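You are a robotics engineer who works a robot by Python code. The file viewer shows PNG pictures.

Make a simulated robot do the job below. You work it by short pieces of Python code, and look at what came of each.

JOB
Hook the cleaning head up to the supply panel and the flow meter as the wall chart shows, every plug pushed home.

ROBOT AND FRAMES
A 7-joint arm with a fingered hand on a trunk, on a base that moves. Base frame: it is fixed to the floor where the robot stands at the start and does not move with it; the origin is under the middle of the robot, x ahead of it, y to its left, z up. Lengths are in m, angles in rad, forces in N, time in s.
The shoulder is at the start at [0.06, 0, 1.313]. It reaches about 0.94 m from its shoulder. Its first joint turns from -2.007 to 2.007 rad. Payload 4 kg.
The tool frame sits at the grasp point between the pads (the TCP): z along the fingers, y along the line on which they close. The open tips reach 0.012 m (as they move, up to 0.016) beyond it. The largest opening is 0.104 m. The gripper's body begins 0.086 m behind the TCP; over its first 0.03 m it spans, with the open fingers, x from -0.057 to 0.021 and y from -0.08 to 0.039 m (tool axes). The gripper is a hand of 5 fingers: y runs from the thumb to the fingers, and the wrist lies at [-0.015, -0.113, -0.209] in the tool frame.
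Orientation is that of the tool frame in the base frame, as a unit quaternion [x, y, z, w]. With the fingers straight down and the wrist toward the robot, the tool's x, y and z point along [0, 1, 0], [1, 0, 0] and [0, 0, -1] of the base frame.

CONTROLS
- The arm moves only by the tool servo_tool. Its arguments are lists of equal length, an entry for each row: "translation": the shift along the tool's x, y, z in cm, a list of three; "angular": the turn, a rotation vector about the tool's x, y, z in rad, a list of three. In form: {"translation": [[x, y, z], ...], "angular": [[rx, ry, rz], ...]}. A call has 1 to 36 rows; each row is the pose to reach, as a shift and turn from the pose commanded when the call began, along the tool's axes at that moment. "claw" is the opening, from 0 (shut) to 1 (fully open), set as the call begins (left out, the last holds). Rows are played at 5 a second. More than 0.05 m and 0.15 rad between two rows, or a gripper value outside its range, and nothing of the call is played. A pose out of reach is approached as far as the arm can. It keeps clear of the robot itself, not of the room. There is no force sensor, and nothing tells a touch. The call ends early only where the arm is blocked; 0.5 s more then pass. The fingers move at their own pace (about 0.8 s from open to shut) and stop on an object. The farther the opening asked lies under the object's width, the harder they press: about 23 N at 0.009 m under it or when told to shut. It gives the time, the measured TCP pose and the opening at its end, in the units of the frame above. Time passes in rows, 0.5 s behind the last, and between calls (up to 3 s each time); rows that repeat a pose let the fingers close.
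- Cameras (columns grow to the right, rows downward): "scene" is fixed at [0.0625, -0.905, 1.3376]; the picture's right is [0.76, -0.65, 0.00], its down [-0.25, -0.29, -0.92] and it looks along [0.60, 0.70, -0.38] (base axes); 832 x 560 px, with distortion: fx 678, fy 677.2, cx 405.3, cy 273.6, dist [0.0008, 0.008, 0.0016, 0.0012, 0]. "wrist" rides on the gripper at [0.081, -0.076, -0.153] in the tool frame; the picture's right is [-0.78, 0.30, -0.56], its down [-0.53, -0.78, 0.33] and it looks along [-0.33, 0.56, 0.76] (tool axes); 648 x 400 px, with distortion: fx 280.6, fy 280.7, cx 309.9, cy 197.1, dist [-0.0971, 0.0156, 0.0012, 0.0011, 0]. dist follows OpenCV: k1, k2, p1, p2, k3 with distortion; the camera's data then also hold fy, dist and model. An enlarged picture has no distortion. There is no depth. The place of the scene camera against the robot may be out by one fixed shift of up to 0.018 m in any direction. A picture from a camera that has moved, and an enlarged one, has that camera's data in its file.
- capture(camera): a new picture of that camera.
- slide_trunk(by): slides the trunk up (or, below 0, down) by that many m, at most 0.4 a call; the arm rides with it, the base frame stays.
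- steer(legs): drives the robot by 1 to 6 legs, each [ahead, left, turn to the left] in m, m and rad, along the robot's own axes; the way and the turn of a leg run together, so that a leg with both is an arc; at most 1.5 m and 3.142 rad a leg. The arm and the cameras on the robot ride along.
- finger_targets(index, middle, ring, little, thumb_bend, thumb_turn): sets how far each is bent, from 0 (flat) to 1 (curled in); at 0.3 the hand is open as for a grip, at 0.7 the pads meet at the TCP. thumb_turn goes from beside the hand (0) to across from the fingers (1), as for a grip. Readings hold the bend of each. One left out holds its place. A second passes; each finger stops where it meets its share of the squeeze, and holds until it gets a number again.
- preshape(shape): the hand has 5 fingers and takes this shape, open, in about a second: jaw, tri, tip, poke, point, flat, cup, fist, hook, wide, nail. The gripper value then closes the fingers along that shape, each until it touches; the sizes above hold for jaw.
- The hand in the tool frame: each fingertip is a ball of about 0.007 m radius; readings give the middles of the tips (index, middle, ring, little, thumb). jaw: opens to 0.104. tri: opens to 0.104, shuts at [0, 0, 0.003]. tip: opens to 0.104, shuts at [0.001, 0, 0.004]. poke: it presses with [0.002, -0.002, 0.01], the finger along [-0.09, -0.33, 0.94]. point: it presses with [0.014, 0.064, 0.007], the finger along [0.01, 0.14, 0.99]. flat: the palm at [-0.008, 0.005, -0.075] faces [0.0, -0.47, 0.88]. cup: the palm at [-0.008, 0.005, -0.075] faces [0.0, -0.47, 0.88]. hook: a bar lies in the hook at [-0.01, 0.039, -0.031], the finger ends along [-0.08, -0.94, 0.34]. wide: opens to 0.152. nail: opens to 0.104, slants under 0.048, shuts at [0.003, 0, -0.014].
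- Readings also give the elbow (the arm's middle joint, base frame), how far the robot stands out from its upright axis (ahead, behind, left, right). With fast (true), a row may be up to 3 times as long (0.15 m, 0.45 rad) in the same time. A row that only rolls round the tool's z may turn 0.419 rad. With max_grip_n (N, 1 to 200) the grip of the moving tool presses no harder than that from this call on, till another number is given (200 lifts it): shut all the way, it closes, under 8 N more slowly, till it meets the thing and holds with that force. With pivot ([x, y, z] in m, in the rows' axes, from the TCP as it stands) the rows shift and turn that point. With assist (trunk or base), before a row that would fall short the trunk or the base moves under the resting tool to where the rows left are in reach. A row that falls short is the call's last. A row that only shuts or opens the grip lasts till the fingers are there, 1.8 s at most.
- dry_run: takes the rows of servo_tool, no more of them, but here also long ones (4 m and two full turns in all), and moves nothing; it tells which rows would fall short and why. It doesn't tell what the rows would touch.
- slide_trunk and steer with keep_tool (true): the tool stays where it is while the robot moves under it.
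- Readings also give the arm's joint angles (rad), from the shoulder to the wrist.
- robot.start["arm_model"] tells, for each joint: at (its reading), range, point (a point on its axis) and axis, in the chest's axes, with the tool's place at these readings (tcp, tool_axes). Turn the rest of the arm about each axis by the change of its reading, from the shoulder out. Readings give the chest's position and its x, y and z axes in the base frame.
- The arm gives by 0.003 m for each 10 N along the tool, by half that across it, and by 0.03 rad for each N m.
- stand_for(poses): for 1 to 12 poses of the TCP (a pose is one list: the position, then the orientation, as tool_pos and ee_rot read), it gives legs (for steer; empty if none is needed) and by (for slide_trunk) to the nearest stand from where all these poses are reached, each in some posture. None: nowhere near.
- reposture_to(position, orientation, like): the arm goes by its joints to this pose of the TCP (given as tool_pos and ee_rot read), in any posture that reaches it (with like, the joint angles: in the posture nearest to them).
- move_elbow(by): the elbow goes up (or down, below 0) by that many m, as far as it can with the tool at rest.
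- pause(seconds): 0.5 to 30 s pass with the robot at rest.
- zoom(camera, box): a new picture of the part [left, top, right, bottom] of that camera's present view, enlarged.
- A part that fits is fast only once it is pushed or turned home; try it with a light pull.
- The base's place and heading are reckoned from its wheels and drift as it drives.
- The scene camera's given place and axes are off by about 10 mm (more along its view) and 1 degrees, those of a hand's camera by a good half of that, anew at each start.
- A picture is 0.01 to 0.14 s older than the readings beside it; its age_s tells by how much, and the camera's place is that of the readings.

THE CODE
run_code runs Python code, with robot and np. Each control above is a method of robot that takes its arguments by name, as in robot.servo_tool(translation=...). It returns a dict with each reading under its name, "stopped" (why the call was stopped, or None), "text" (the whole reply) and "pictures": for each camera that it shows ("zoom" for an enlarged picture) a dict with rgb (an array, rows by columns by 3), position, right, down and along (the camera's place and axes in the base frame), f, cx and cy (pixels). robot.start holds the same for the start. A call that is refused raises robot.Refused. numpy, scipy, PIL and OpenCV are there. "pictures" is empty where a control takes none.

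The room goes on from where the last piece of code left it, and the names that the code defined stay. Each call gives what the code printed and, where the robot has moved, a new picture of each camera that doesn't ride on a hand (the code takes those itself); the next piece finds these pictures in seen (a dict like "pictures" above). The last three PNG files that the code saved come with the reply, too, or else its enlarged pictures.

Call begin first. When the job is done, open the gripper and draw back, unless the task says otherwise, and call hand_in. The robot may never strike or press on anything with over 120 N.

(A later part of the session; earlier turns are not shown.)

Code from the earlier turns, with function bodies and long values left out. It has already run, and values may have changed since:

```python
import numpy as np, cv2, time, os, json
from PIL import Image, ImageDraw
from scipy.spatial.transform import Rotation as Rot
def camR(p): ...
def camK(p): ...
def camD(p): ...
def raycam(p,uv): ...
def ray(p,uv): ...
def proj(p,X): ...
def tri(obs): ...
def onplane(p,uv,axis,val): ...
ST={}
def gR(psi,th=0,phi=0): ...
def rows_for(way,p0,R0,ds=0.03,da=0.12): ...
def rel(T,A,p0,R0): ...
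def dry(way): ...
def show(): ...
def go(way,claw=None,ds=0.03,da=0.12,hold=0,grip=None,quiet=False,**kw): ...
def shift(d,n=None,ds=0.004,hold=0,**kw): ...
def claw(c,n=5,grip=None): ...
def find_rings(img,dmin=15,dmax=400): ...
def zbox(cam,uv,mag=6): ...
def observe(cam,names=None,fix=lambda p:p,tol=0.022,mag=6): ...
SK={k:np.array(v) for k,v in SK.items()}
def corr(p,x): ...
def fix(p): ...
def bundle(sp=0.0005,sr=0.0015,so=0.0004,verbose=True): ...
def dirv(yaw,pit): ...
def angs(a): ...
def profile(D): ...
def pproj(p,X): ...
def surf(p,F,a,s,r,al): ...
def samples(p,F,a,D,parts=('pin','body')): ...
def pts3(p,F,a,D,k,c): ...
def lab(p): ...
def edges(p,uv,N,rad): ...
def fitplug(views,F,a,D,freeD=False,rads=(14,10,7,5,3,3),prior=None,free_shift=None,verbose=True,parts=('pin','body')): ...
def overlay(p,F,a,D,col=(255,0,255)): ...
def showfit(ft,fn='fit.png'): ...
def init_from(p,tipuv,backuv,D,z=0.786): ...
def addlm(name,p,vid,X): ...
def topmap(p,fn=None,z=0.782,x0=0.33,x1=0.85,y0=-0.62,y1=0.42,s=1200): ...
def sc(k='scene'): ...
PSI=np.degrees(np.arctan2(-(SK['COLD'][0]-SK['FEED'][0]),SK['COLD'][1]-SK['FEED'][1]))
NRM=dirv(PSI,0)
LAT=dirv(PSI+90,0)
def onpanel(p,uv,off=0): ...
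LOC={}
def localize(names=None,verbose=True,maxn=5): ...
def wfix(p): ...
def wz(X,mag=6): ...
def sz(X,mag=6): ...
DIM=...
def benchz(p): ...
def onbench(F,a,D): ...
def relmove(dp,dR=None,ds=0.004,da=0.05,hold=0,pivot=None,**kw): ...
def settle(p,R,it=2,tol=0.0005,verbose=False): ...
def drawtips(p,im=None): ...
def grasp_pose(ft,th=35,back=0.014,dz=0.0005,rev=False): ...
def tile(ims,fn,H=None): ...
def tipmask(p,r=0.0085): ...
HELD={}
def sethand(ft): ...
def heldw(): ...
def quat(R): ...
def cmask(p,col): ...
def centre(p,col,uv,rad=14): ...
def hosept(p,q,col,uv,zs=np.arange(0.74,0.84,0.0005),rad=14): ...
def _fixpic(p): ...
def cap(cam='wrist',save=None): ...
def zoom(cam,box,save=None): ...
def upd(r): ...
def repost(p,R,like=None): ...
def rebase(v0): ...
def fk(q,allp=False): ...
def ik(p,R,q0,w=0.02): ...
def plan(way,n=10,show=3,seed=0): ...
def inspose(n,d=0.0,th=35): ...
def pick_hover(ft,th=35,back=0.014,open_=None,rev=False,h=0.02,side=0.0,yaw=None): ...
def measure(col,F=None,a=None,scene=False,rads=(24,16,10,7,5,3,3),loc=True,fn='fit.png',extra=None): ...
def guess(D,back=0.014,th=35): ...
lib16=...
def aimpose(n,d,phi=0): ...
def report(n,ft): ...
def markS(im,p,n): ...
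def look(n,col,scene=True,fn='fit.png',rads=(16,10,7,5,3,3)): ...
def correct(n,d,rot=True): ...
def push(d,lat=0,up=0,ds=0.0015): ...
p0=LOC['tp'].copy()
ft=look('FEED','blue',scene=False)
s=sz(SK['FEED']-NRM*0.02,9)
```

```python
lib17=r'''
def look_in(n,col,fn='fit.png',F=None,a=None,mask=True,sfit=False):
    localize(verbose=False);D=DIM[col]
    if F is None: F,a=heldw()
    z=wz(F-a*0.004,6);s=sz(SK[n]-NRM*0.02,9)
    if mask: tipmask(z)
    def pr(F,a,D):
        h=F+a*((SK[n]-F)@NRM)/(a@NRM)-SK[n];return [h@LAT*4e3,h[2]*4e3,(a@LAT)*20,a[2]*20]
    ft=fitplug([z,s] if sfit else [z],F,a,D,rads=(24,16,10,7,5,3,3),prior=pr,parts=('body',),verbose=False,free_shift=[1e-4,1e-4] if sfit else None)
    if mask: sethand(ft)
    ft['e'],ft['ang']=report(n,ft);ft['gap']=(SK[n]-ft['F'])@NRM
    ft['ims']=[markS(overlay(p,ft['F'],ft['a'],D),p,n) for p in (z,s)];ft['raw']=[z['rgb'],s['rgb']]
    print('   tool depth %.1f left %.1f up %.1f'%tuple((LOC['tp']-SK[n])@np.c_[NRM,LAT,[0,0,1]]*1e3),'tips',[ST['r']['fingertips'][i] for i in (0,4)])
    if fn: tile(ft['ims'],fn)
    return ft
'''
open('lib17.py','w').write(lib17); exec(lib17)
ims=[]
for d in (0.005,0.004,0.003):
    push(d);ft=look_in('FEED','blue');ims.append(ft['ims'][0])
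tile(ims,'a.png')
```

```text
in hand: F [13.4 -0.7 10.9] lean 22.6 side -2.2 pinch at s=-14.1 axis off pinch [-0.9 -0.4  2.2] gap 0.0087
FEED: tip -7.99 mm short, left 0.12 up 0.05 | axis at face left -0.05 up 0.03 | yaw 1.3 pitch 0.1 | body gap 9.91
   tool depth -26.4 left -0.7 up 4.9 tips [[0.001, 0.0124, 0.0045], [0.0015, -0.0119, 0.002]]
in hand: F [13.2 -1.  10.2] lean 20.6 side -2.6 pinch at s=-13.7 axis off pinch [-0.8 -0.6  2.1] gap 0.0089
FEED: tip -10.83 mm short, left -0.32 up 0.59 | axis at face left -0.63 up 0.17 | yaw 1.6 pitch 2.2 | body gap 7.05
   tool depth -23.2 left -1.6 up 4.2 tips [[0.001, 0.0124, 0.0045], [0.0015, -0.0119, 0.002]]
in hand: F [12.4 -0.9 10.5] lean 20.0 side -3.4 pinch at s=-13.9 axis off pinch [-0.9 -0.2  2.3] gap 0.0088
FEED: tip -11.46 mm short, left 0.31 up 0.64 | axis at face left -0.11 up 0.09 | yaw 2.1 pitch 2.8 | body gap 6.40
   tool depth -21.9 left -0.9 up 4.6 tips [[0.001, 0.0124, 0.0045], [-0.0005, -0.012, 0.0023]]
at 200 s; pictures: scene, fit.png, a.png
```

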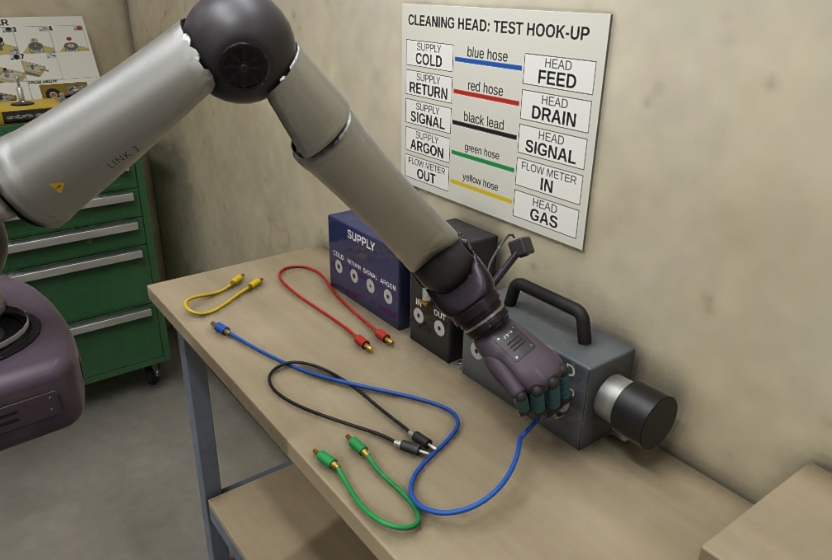

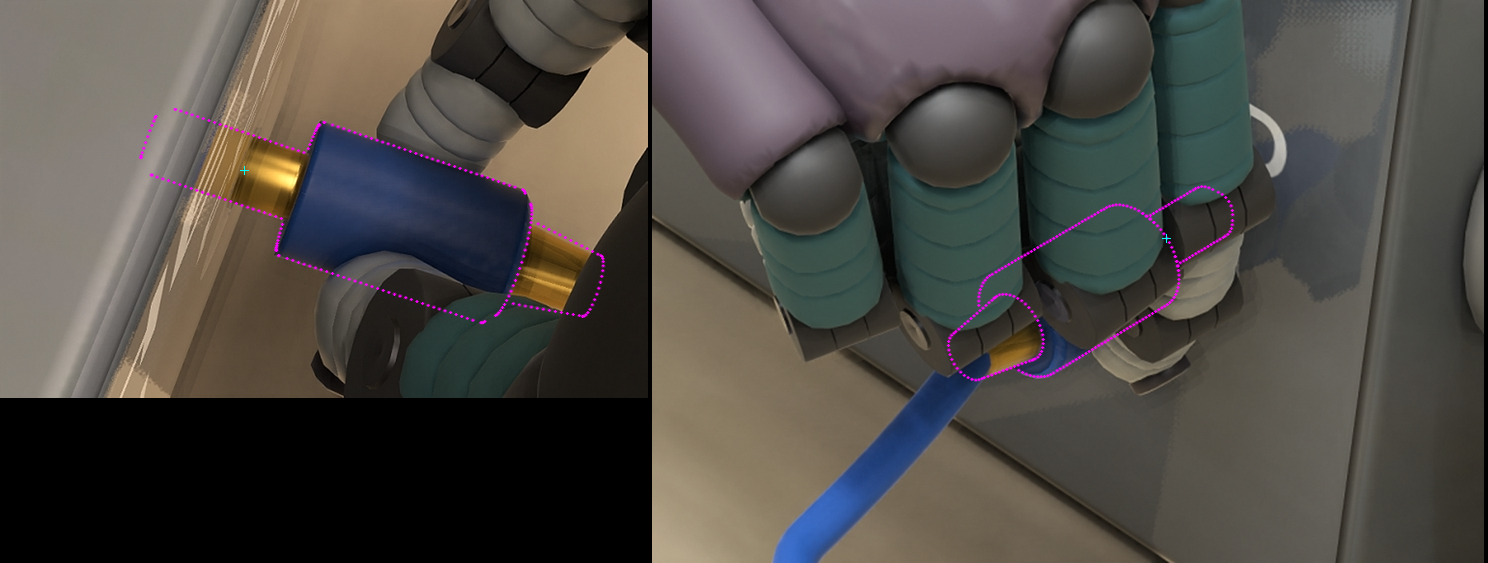

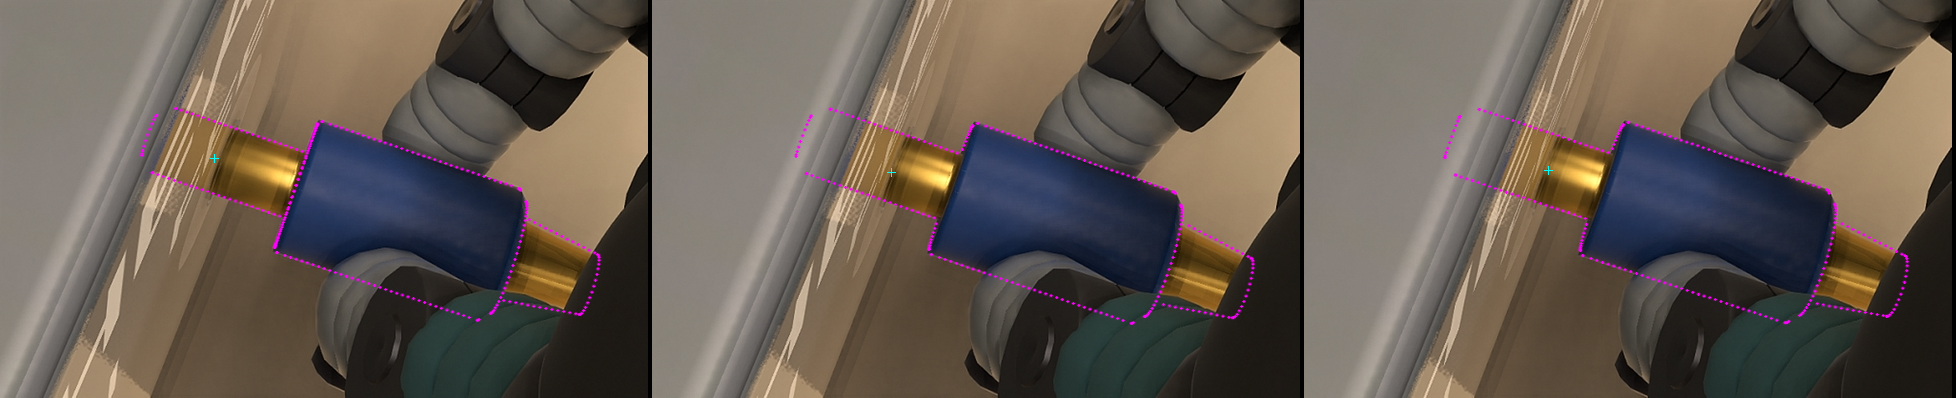

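```python
ims=[]
for d in (0.003,0.003,0.003):
    push(d);ft=look_in('FEED','blue');ims.append(ft['ims'][0]);print('   rot',np.round(np.degrees(Rot.from_matrix(gR(PSI,0).T@LOC['tR']).as_rotvec()),2),ST['r']['joint angles'])
tile(ims,'a.png')
```

```text
in hand: F [11.9 -0.8 10.1] lean 19.9 side -3.4 pinch at s=-13.3 axis off pinch [-0.8 -0.2  2.2] gap 0.0088
FEED: tip -10.63 mm short, left -0.09 up 0.82 | axis at face left -0.49 up 0.30 | yaw 2.1 pitch 2.8 | body gap 7.23
   tool depth -22.2 left -1.2 up 4.7 tips [[0.001, 0.0124, 0.0045], [-0.0005, -0.012, 0.0023]]
   rot [-0.4  22.7   1.24] [0.592, 1.031, 0.323, 1.438, 1.566, -0.71, -0.545]
in hand: F [11.7 -0.5 10.5] lean 20.3 side -3.0 pinch at s=-13.7 axis off pinch [-1.1 -0.1  2.8] gap 0.0088
FEED: tip -16.61 mm short, left 0.66 up 0.68 | axis at face left 0.16 up -0.02 | yaw 1.7 pitch 2.4 | body gap 1.27
   tool depth -16.1 left -0.0 up 5.1 tips [[0.001, 0.0124, 0.0045], [-0.0011, -0.0118, 0.0013]]
   rot [-0.38 22.72  1.21] [0.59, 1.038, 0.328, 1.419, 1.576, -0.716, -0.56]
in hand: F [10.6 -1.   9.5] lean 20.6 side -3.1 pinch at s=-12.6 axis off pinch [-0.7 -0.2  1.8] gap 0.0086
FEED: tip -17.24 mm short, left 0.23 up 0.64 | axis at face left -0.32 up 0.06 | yaw 1.8 pitch 1.9 | body gap 0.64
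   tool depth -14.1 left -1.0 up 4.8 tips [[0.001, 0.0124, 0.0045], [-0.002, -0.0125, 0.0021]]
   rot [-0.41 22.53  1.29] [0.588, 1.044, 0.332, 1.407, 1.585, -0.719, -0.571]
at 203 s; pictures: scene, fit.png, a.png
```

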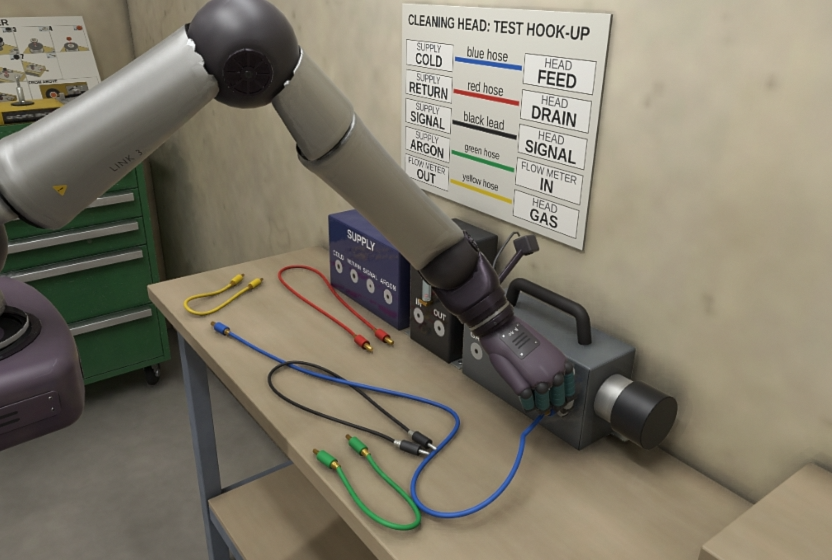

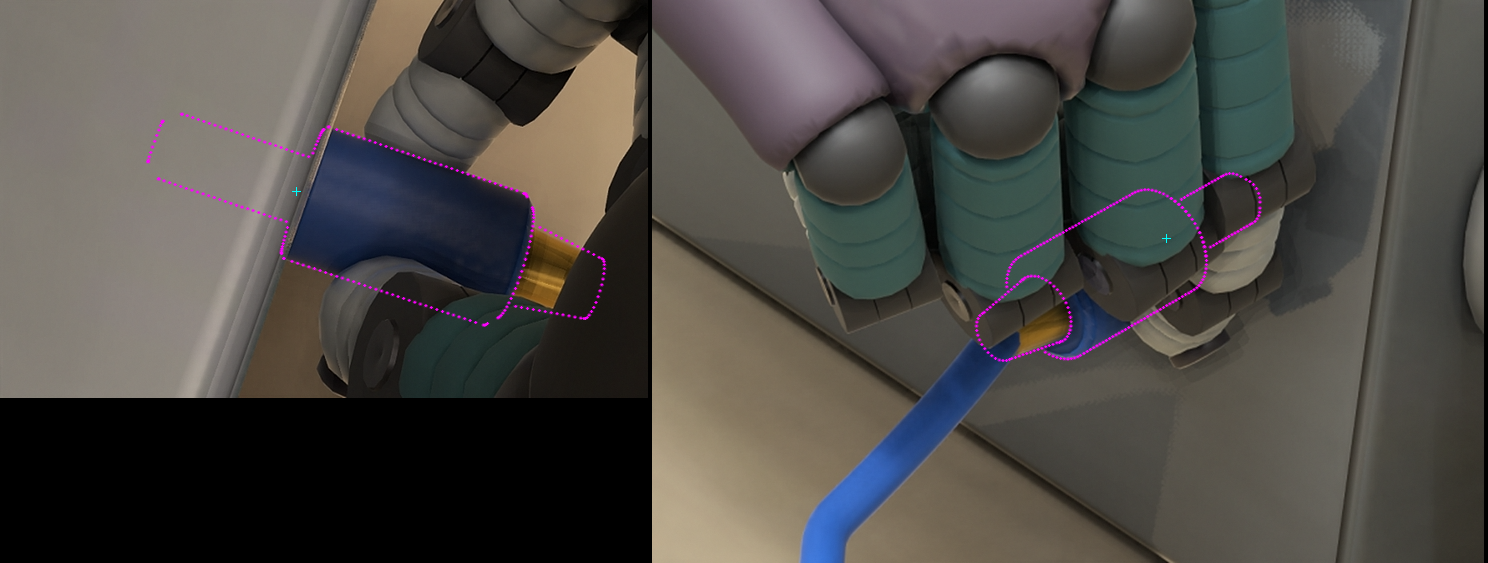

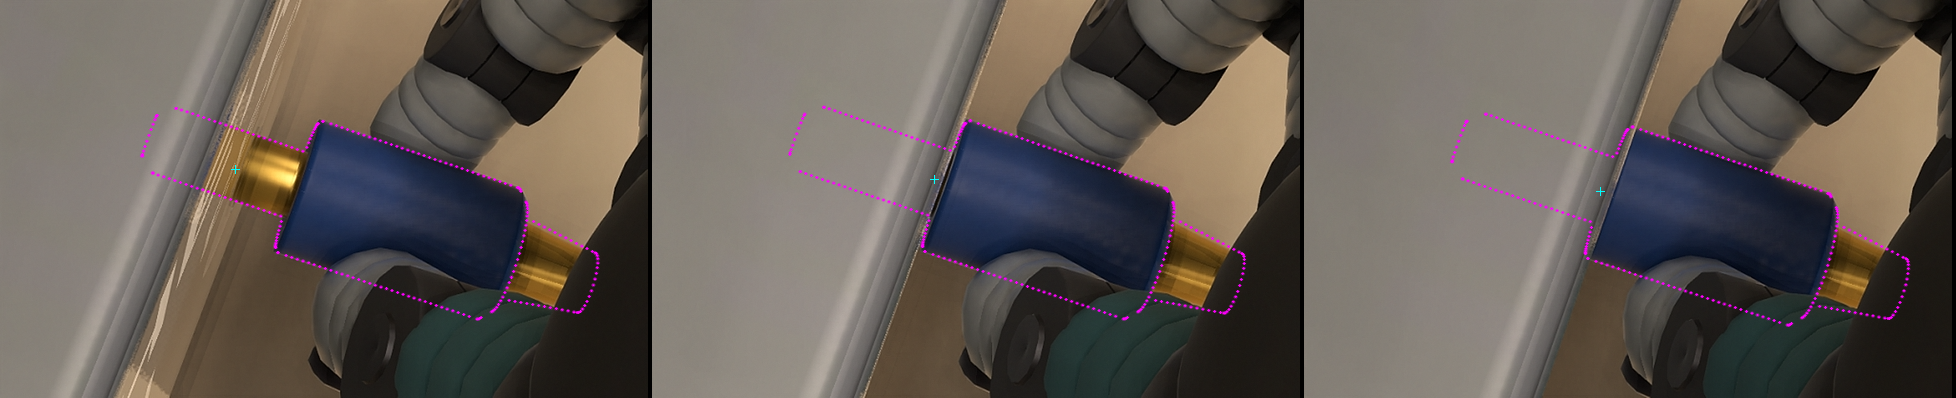

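```python
push(-0.0075);ft=look_in('FEED','blue');i1=ft['ims'][0]
push(0.0015)
claw(0.26,n=5)
relmove(-NRM*0.02+[0,0,0.035],ds=0.008);relmove(-NRM*0.05+[0,0.09,0.05],ds=0.02,hold=1)
ft=look_in('FEED','blue',F=SK['FEED'],a=NRM,mask=False,sfit=True,fn=None)
tile([i1]+ft['raw'],'a.png');tile(ft['ims'],'fit.png')
```

```text
in hand: F [12.3 -0.6 11.2] lean 22.2 side -0.8 pinch at s=-13.6 axis off pinch [-1.  -0.3  2.5] gap 0.01
FEED: tip -16.84 mm short, left -0.59 up 0.48 | axis at face left -0.54 up 0.28 | yaw -0.2 pitch 0.7 | body gap 1.06
   tool depth -16.8 left -0.9 up 5.8 tips [[0.001, 0.0124, 0.0045], [0.0005, -0.0127, 0.0026]]
gap 0.0285 tips [[0.0001, 0.0213, 0.0042], [-0.0092, -0.0042, -0.0472], [-0.0001, -0.0213, 0.0032]] p [ 0.6831 -0.4643  0.8387]
FEED: tip -18.12 mm short, left -0.14 up 0.32 | axis at face left -0.22 up -0.08 | yaw 0.2 pitch 1.3 | body gap -0.23
   tool depth -90.4 left 89.7 up 89.6 tips [[0.0001, 0.0213, 0.0042], [-0.0001, -0.0213, 0.0032]]
at 211 s; pictures: scene, a.png, fit.png
```

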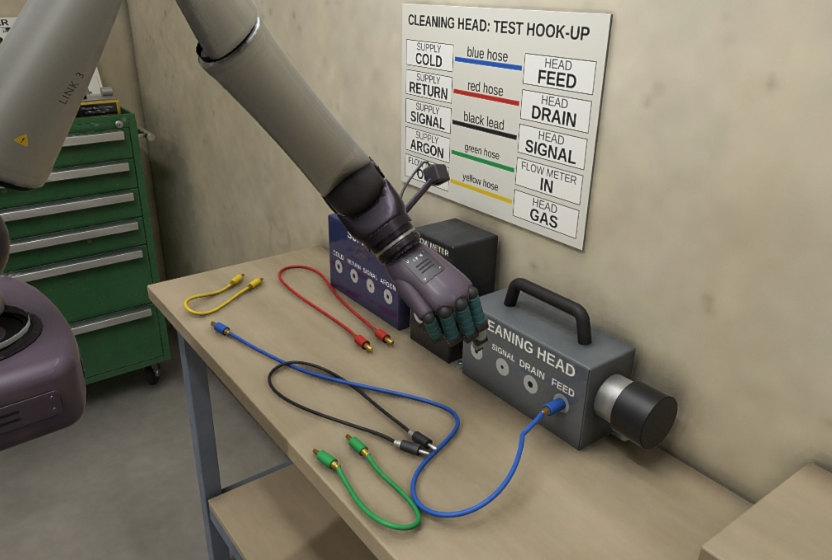

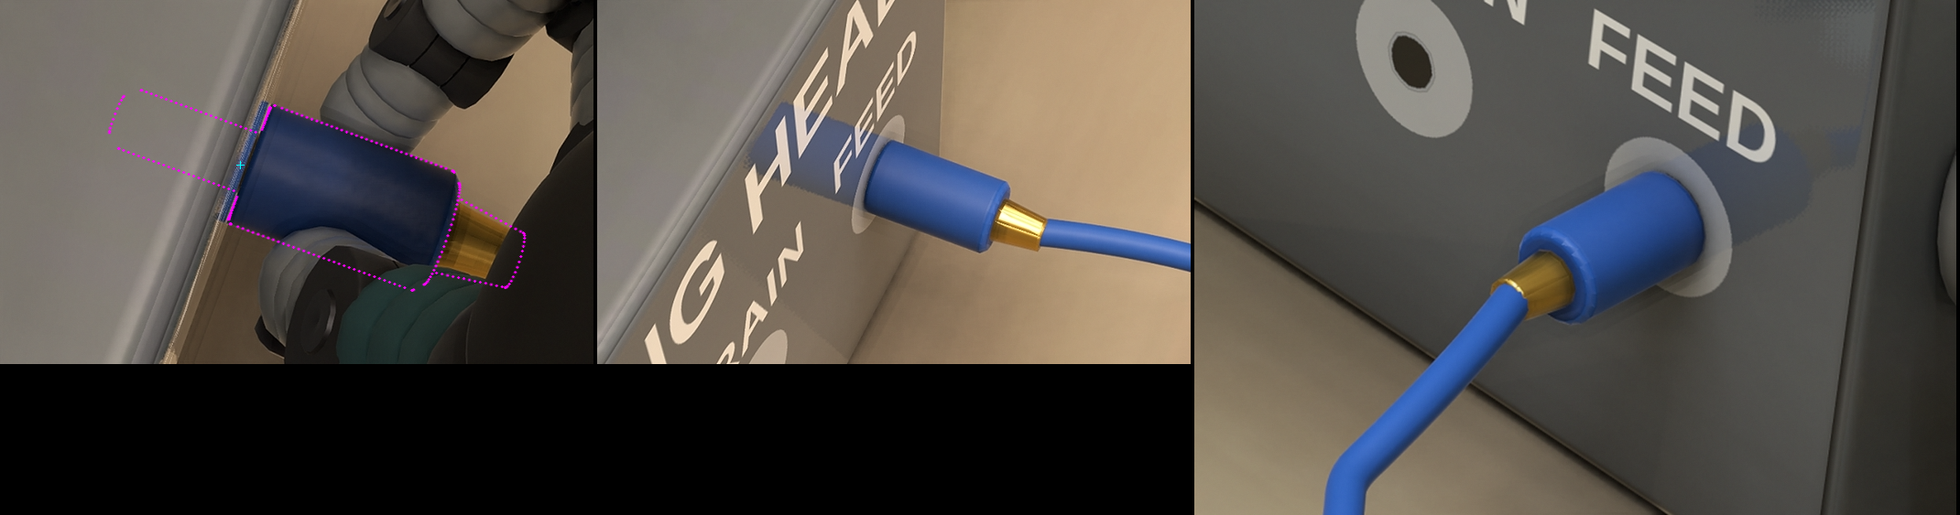

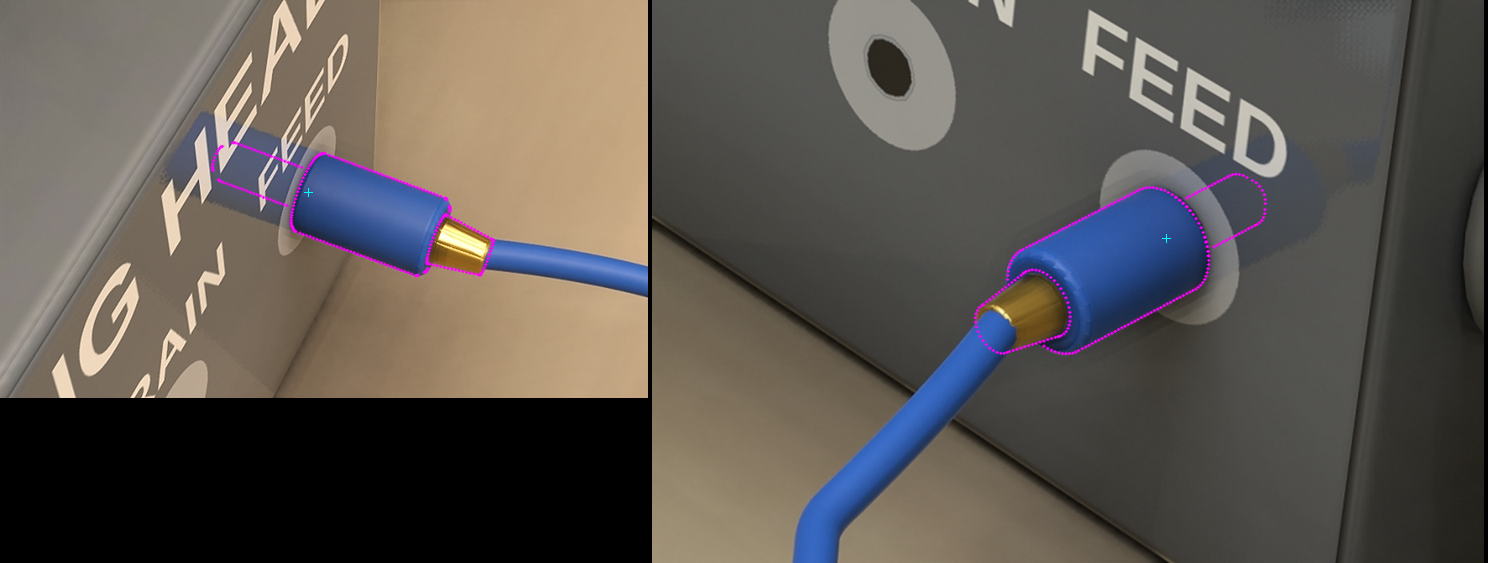

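```python
go(((0.55,-0.25,1.0),gR(20,20)))
Qs=plan([((0.50,0.17,0.90),gR(105,0)),((0.475,0.2,0.785),gR(110,0)),((0.55,0.0,1.0),gR(100,0)),((0.5,-0.25,0.8),gR(90,0))],n=6)
r=repost((0.50,0.15,0.98),gR(105,0),like=Qs[0][0]);show()
upd(robot.preshape(shape='nail'))
go(((0.52,0.17,0.87),gR(105,0)),claw=0.17,hold=2);show()
w=localize();Image.fromarray(w['rgb']).save('w.png');topmap(cap('scene'),'map.png');print(ST['r']['fingertips'])
```

```text
at [ 0.5503 -0.2482  0.9998] err mm [-0.3 -1.8  0.2] rot deg [-0.09 -0.14  0.11] gap 0.0285
score -0.08 margin 0.39 [-0.18  0.72  0.72  1.95  1.43 -0.67 -1.28] -> [ 1.21  1.09  0.87  2.21  0.55 -0.51 -1.44] elbow [ 0.34 -0.1   1.37] [ 0.22 -0.43  1.27]
score -0.11 margin 0.39 [-0.13  0.75  0.79  1.95 -1.74  0.71  1.85] -> [ 1.37  1.32  1.08  2.21 -2.4   0.68  1.3 ] elbow [ 0.35 -0.11  1.36] [ 0.18 -0.48  1.19]
score -0.14 margin 0.39 [-0.48  0.61  0.35  1.95  1.54 -0.46 -1.24] -> [ 1.19  1.07  0.86  2.21  0.54 -0.5  -1.41] elbow [ 0.29 -0.05  1.39] [ 0.22 -0.43  1.27]
p [0.4999 0.1507 0.9794] gap 0.0285 q [0.056, 0.567, 0.981, 1.957, 1.703, -0.717, -1.585] elbow [0.2957, -0.1567, 1.3986]
at [0.5186 0.1692 0.8716] err mm [ 1.4  0.8 -1.6] rot deg [ 0.23  0.11 -0.1 ] gap 0.0163
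p [0.5186 0.1692 0.8716] gap 0.0163 q [-0.117, 0.862, 0.792, 1.897, 1.299, -0.733, -1.267] elbow [0.3734, -0.1181, 1.3336]
loc [] d [0. 0. 0. 0. 0. 0.] sd [0.55 0.55 0.55] cost 0.0 tool [0.5192 0.1696 0.8722] vs reading [0.6 0.4 0.5]
[[0.0027, 0.0157, -0.0129], [-0.0092, -0.0042, -0.0472], [-0.0249, -0.0067, -0.0551], [-0.0364, -0.0074, -0.0623], [0.0024, -0.0163, -0.0145]]
at 218 s; pictures: scene, w.png, map.png
```

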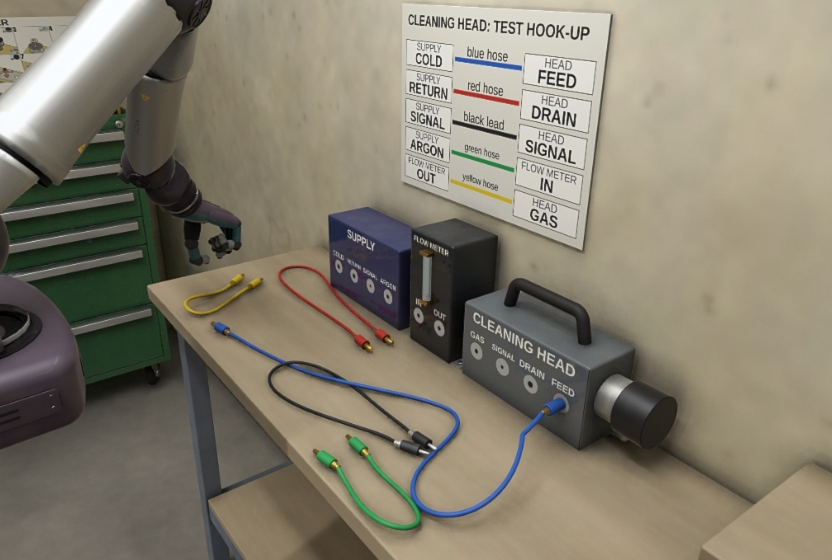

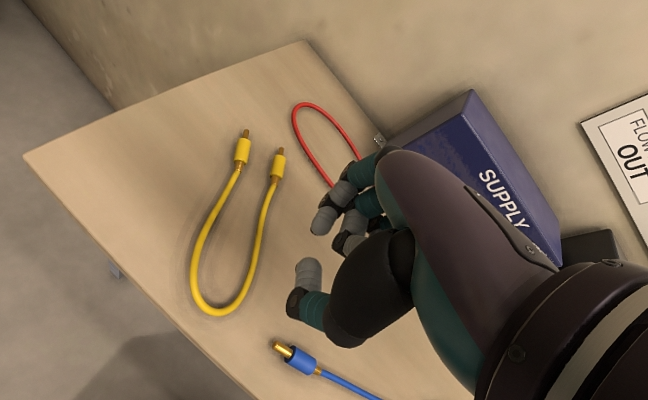

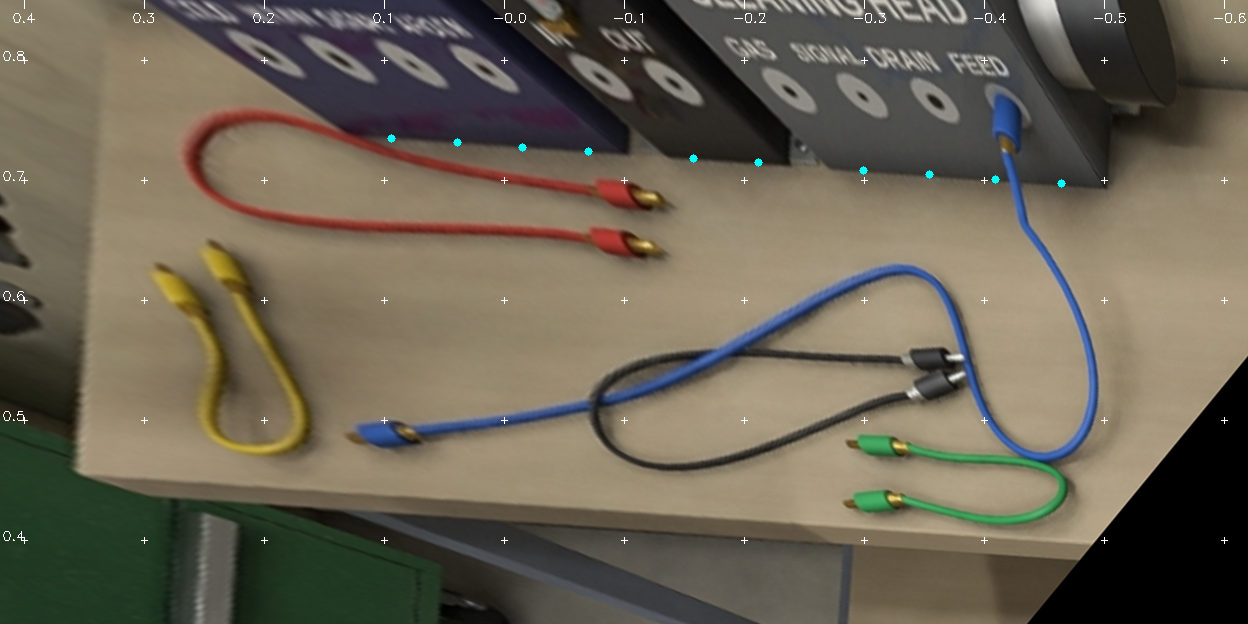

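```python
zy=wz([0.49,0.205,0.785],2.5);sy=sz([0.52,0.215,0.785],6)
pts=[]
for uv in [(222,200),(205,232),(196,265),(196,293),(205,308),(218,312),(232,307),(243,292),(252,265),(262,220)]:
    o,d=ray(w,uv);X=hosept(zy,sy,'yellow',proj(zy,o+d*0.25),zs=np.arange(0.775,0.81,0.0003),rad=22);pts.append(X);print(uv,X,round((X[2]-benchz(X))*1e3,1))
tile([zy['rgb'],sy['rgb']],'a.png')
```

```text
(222, 200) [0.546  0.2349 0.784 ] 4.7
(205, 232) [0.5097 0.2251 0.7918] 12.5
(196, 265) [0.483  0.2127 0.7972] 17.9
(196, 293) [0.4684 0.197  0.7966] 17.4
(205, 308) [0.4645 0.1862 0.802 ] 22.8
(218, 312) [0.4691 0.1745 0.7912] 12.0
(232, 307) [0.4807 0.1656 0.7864] 7.2
(243, 292) [0.4971 0.1648 0.7837] 4.5
(252, 265) [0.5212 0.1727 0.7831] 3.9
(262, 220) [0.5493 0.1974 0.8056] 26.4
at 218 s; pictures: a.png
```

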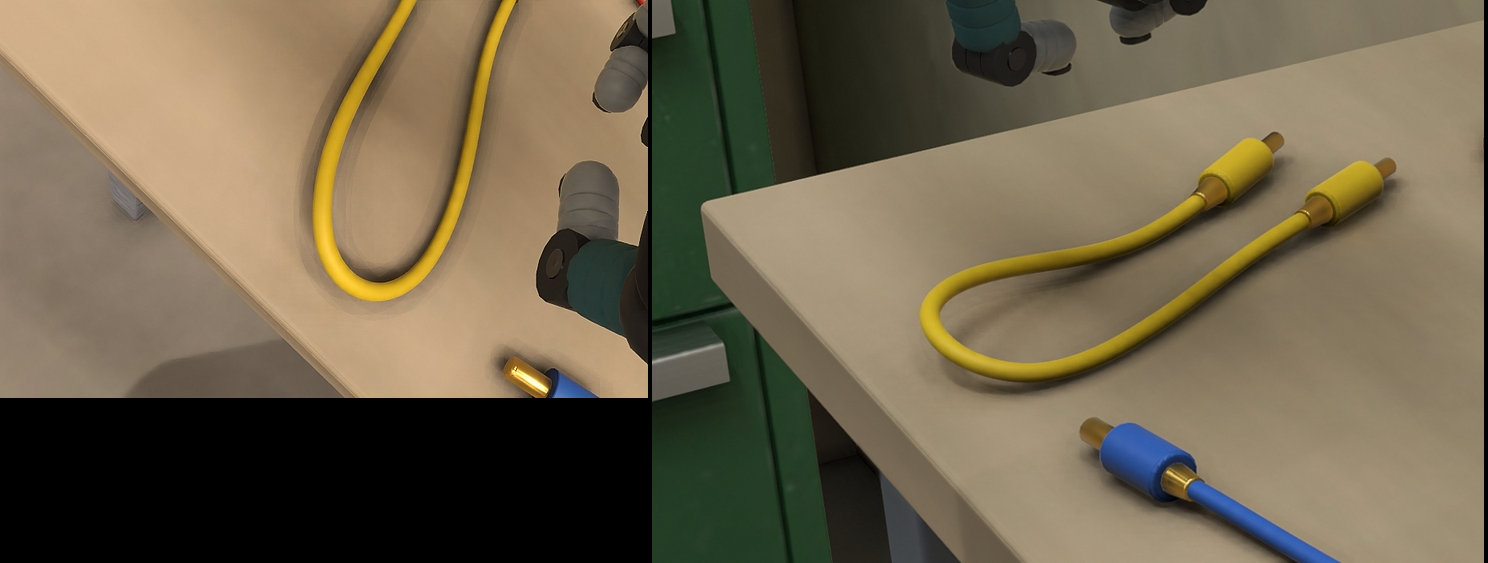

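```python
def tiph():
    t=np.array(ST['r']['fingertips']);return np.round(((LOC['tp']+t@LOC['tR'].T)[[0,4],2]-benchz(LOC['tp']))*1000,1)
def nailpose(c,psi,h=0.0105):
    R=gR(psi,0);t=np.array(ST['r']['fingertips']);m=(t[0]+t[4])/2
    return np.array([c[0],c[1],benchz(c)+h])-R@m,R
p,R=nailpose([0.4665,0.184],100,0.011)
go((p+[0,0,0.035],R),ds=0.015,hold=2);localize(verbose=False);relmove(p+[0,0,0.004]-LOC['tp'],R@LOC['tR'].T,hold=2);localize(verbose=False);print(tiph())
for i in range(3):
    relmove([0,0,-0.002],hold=1);localize(verbose=False);print(tiph(),LOC['tp'])
a=wz(LOC['tp']+[0,0,0.012],4);b=sz(LOC['tp']+[0.02,0,0.012],8);tile([a['rgb'],b['rgb']],'a.png')
```

```text
at [0.4689 0.1844 0.81  ] err mm [-1.7 -2.9  1.5] rot deg [-0.38 -0.28  0.2 ] gap 0.0163
[13.1 14.6]
[12.1 13.6] [0.4677 0.1792 0.7783]
[ 9.5 11.1] [0.4677 0.1798 0.7758]
[8.2 9.7] [0.4675 0.1799 0.7744]
at 224 s; pictures: scene, a.png
```

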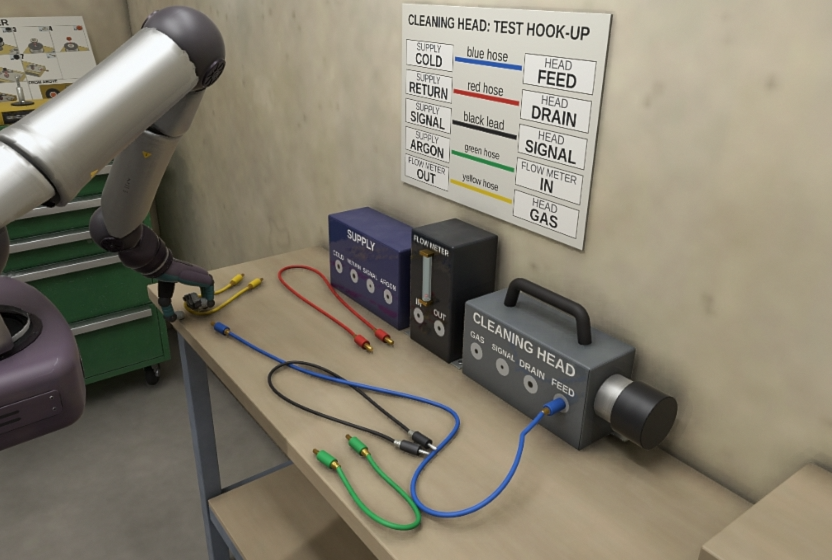

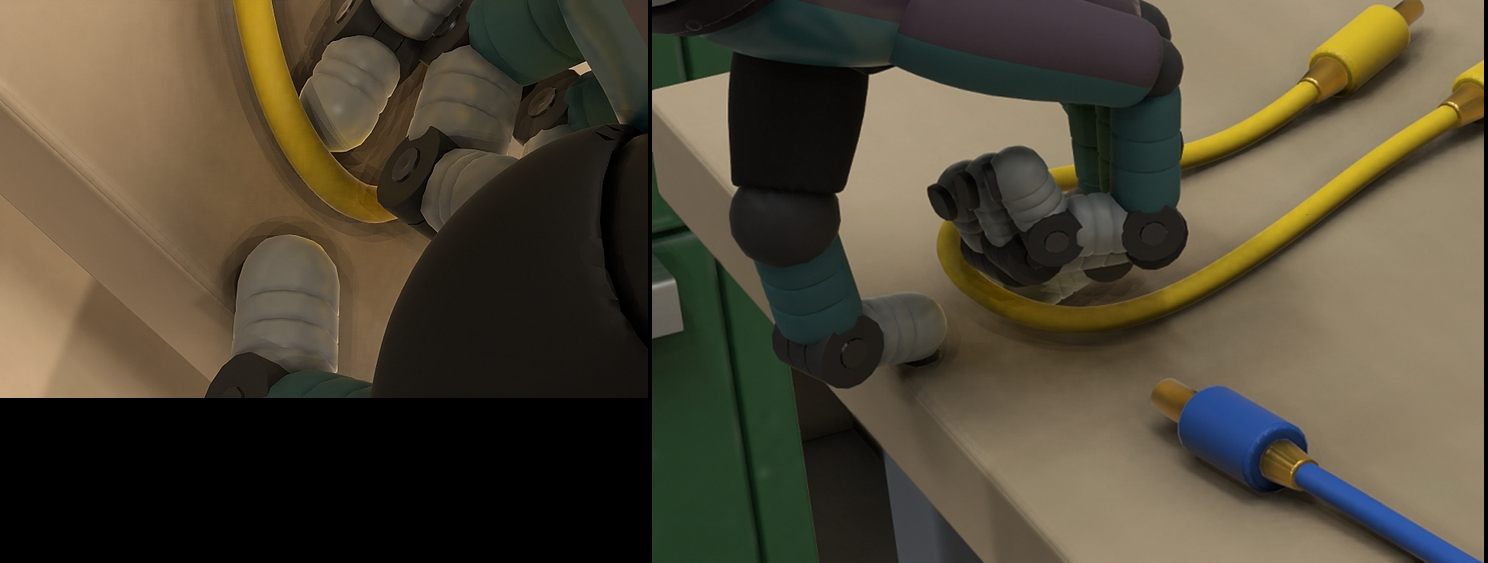

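```python
claw(0,n=7,grip=5)
localize(verbose=False);a=wz(LOC['tp']+[0,0,0.012],4)
relmove([0.005,0,0.04],ds=0.008,hold=2);localize(verbose=False);print(ST['r']['finger_gap'],ST['r']['fingertips'])
b=wz(LOC['tp']+[0,0,0.012],4);c=sz(LOC['tp']+[0.04,0,0.0],6);tile([a['rgb'],b['rgb'],c['rgb']],'a.png')
```

```text
gap 0.0 tips [[0.0045, 0.0039, -0.0141], [-0.008, -0.0024, -0.057], [0.002, -0.0089, -0.0153]] p [0.4668 0.1811 0.7734]
0.0 [[0.0045, 0.0039, -0.0141], [-0.008, -0.0024, -0.057], [-0.0249, -0.0047, -0.0633], [-0.036, -0.0059, -0.0691], [0.002, -0.0089, -0.0153]]
at 229 s; pictures: scene, a.png
```

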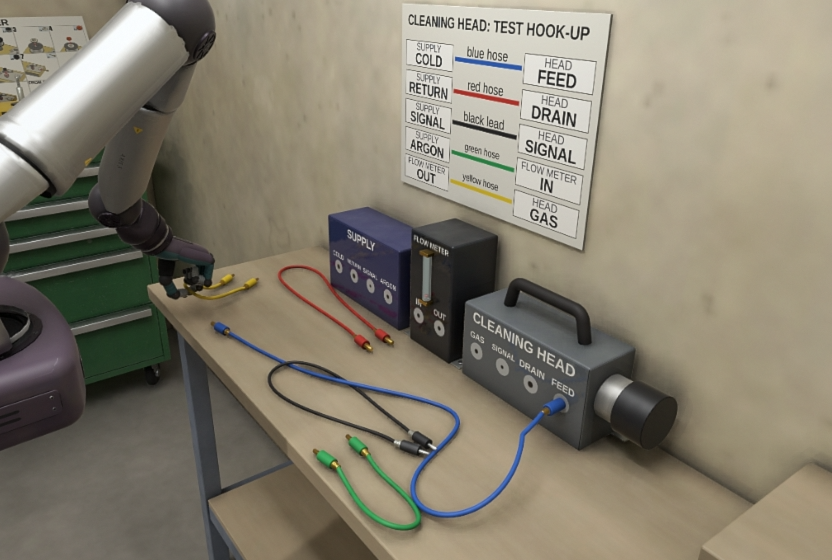

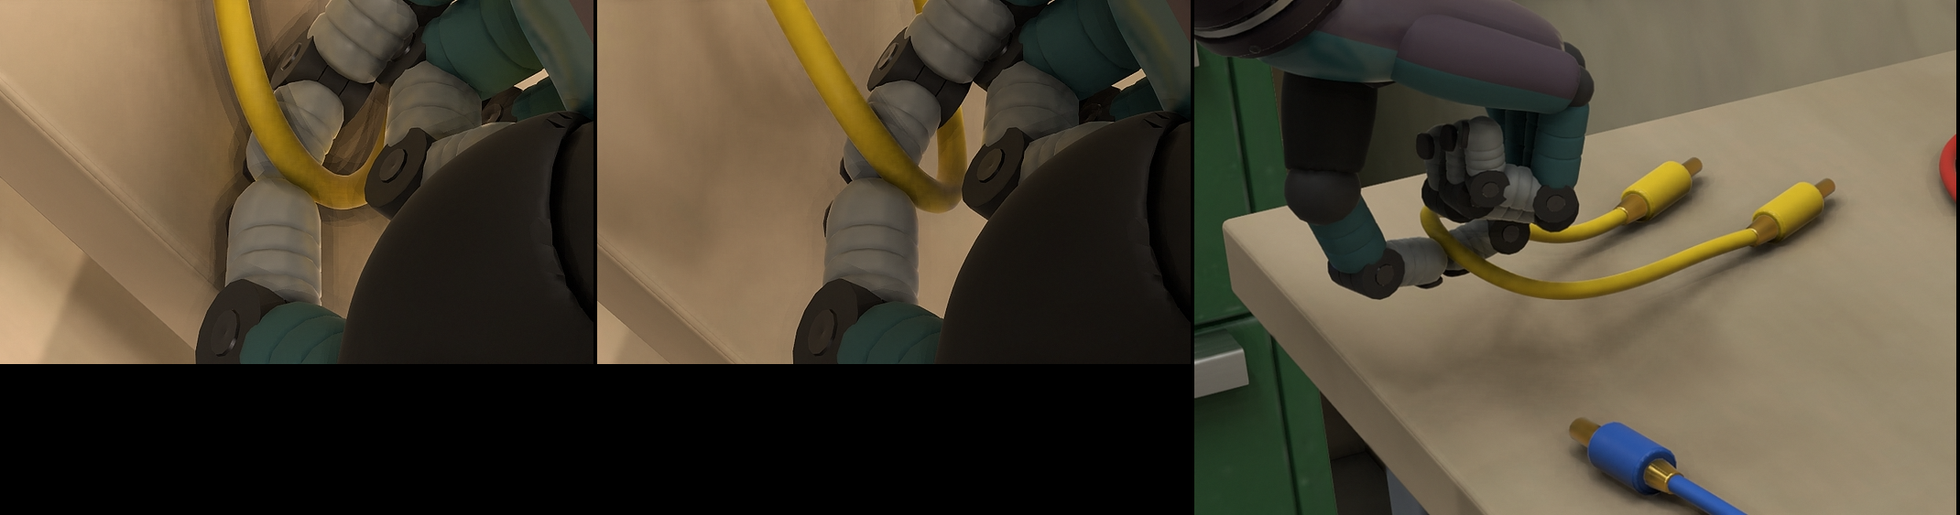

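```python
way=[((0.51,0.20,0.90),gR(100,0)),((0.56,0.215,0.985),gR(100,0)),((0.57,0.10,0.99),gR(95,0)),((0.61,-0.215,0.99),gR(86,0))]
print(dry(way)['text'][:100])
go(way,ds=0.015,da=0.06,hold=6,grip=8);show()
w=localize();s=cap('scene');c=sz([0.61,-0.215,0.88],3);tile([w['rgb'],c['rgb']],'a.png')
```

```text
every row is in reach
fingertips at the last pose, as now bent (base frame): [[0.614, -0.21, 1.005],
at [ 0.6099 -0.2153  0.992 ] err mm [ 0.1  0.3 -2. ] rot deg [-0.09 -0.24 -0.26] gap 0.0
p [ 0.6099 -0.2153  0.992 ] gap 0.0 q [1.014, 0.618, 1.063, 1.902, 1.957, -0.463, -2.32] elbow [0.2123, -0.32, 1.3879]
loc ['OUT', 'IN', 'ARGON', 'SSIG', 'RET', 'COLD'] d [ 1.28 -0.74 -0.06 -0.25 -0.47  0.07] sd [0.19 0.19 0.16] cost 4.7 tool [ 0.6113 -0.2151  0.9919] vs reading [ 1.4  0.2 -0.1]
at 244 s; pictures: scene, a.png
```

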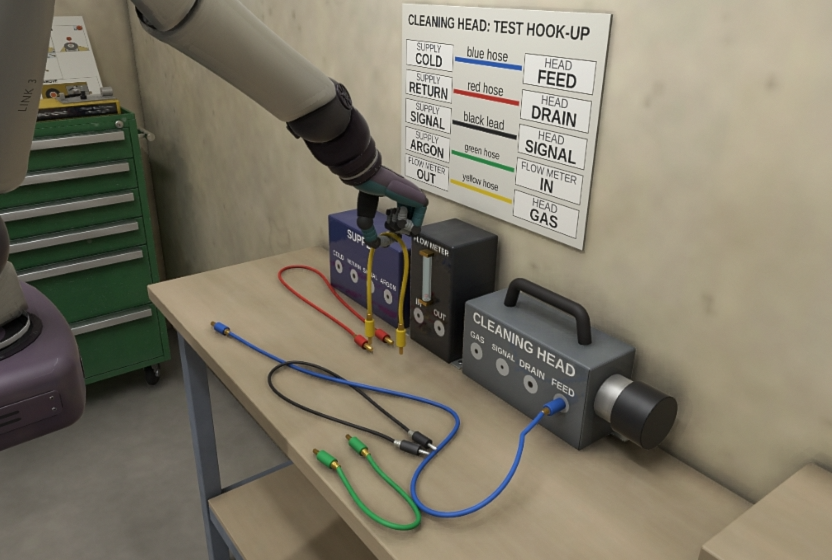

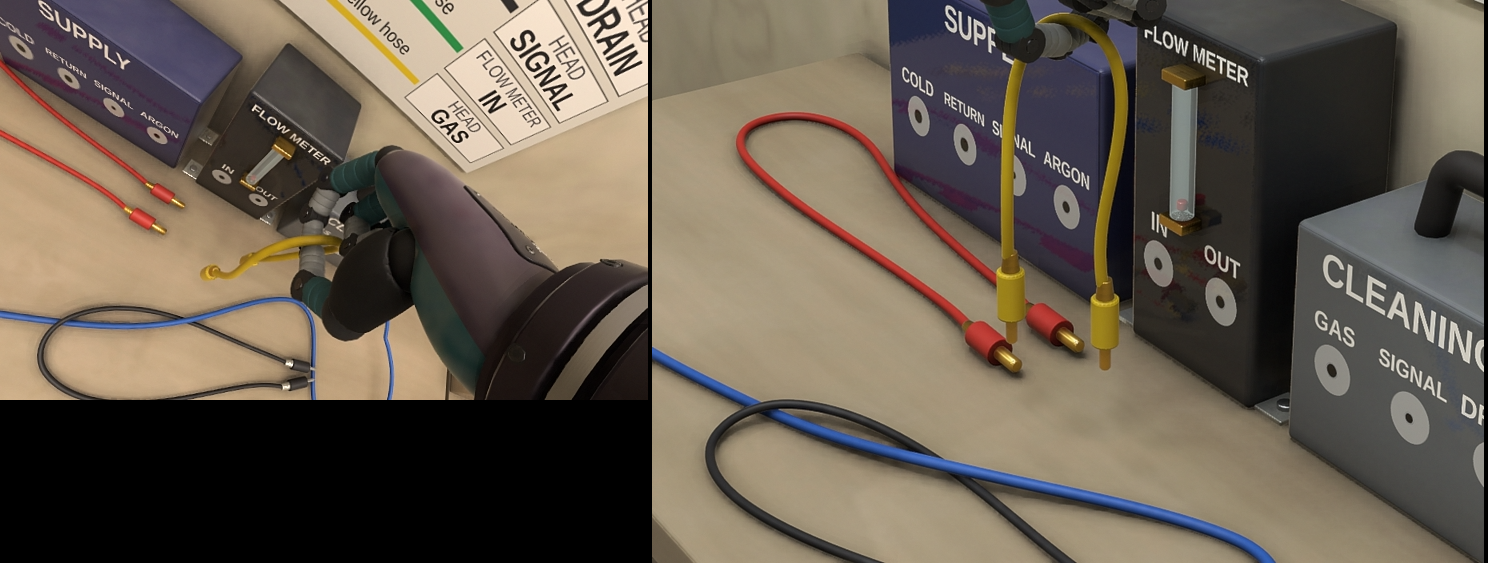

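```python
print(tri([(w,(205,274)),(c,(358,340))]))
way=[((0.635,-0.222,0.985),gR(86,0)),((0.635,-0.222,0.942),gR(86,0)),((0.60,-0.22,0.93),gR(86,0)),((0.56,-0.218,0.895),gR(86,0))]
print(dry(way)['text'][:100])
go(way[:1],ds=0.006,hold=6);go(way[1:],ds=0.008,hold=2)
w=localize();c=sz([0.61,-0.215,0.84],3);tile([w['rgb'],c['rgb']],'a.png')
```

```text
(array([ 0.5999, -0.1855,  0.84  ]), [0.003143880829415725, 0.0031438808294156043])
every row is in reach
fingertips at the last pose, as now bent (base frame): [[0.562, -0.209, 0.908]
at [ 0.6356 -0.2217  0.9831] err mm [-0.6 -0.3  1.9] rot deg [0.08 0.08 0.23] gap 0.0
at [ 0.5622 -0.2172  0.8945] err mm [-2.2 -0.8  0.5] rot deg [ 0.17  0.16 -0.17] gap 0.0
loc ['OUT', 'IN', 'ARGON', 'SSIG'] d [ 0.86  0.14  1.2   0.33 -0.56 -0.15] sd [0.17 0.19 0.17] cost 4.5 tool [ 0.563  -0.2178  0.8953] vs reading [ 0.8 -0.6  0.8]
at 259 s; pictures: scene, a.png
```

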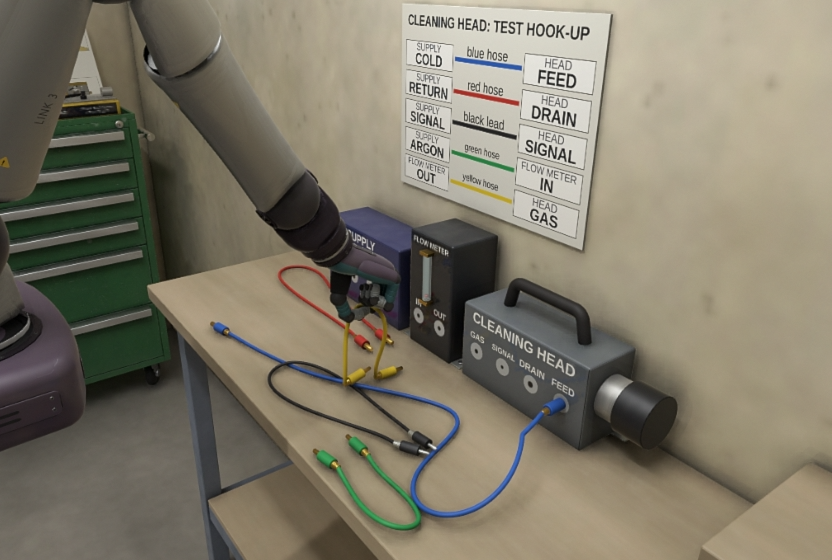

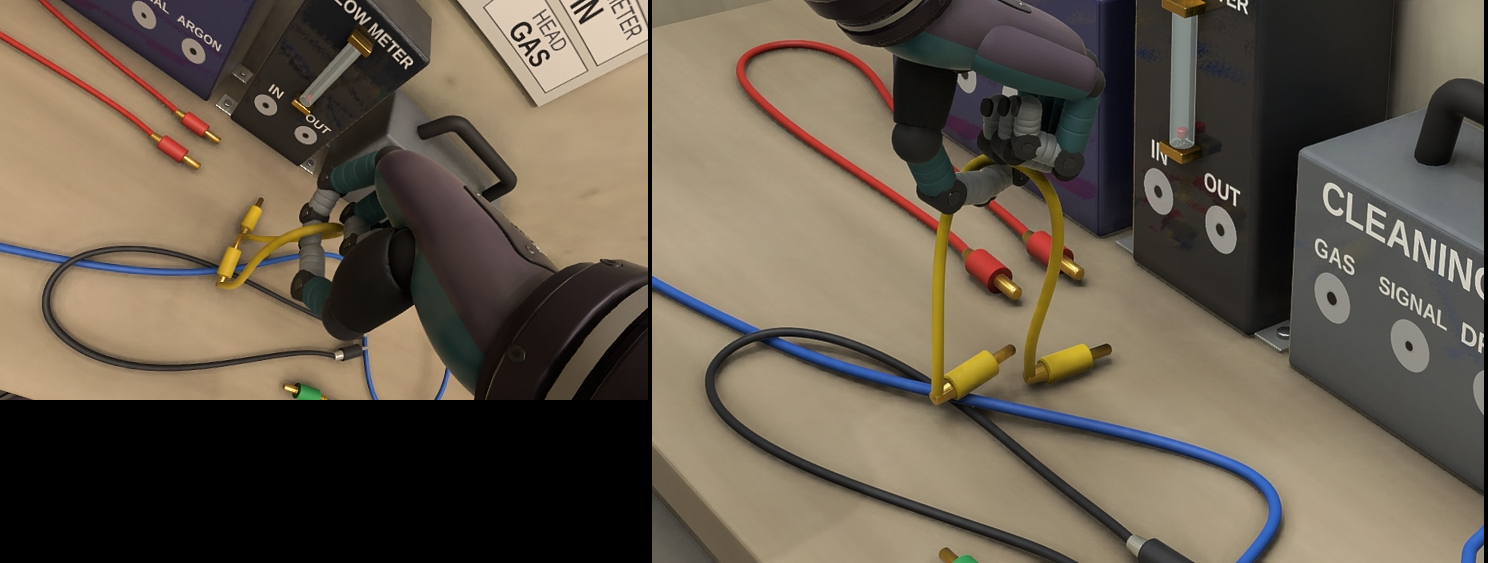

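```python
go([((0.575,-0.218,0.94),gR(86,0)),((0.61,-0.22,0.98),gR(86,0))],ds=0.008,hold=6)
w=localize();c=sz([0.61,-0.215,0.87],3);tile([w['rgb'],c['rgb']],'a.png')
```

```text
at [ 0.6088 -0.2221  0.9814] err mm [ 1.2  2.1 -1.4] rot deg [ 0.16 -0.01 -0.17] gap 0.0
loc ['OUT', 'IN', 'ARGON', 'SSIG', 'RET'] d [ 0.8  -0.55  0.05 -0.35 -0.29  0.04] sd [0.19 0.2  0.17] cost 2.1 tool [ 0.6097 -0.2224  0.9813] vs reading [ 1.  -0.3 -0.2]
at 269 s; pictures: scene, a.png
```

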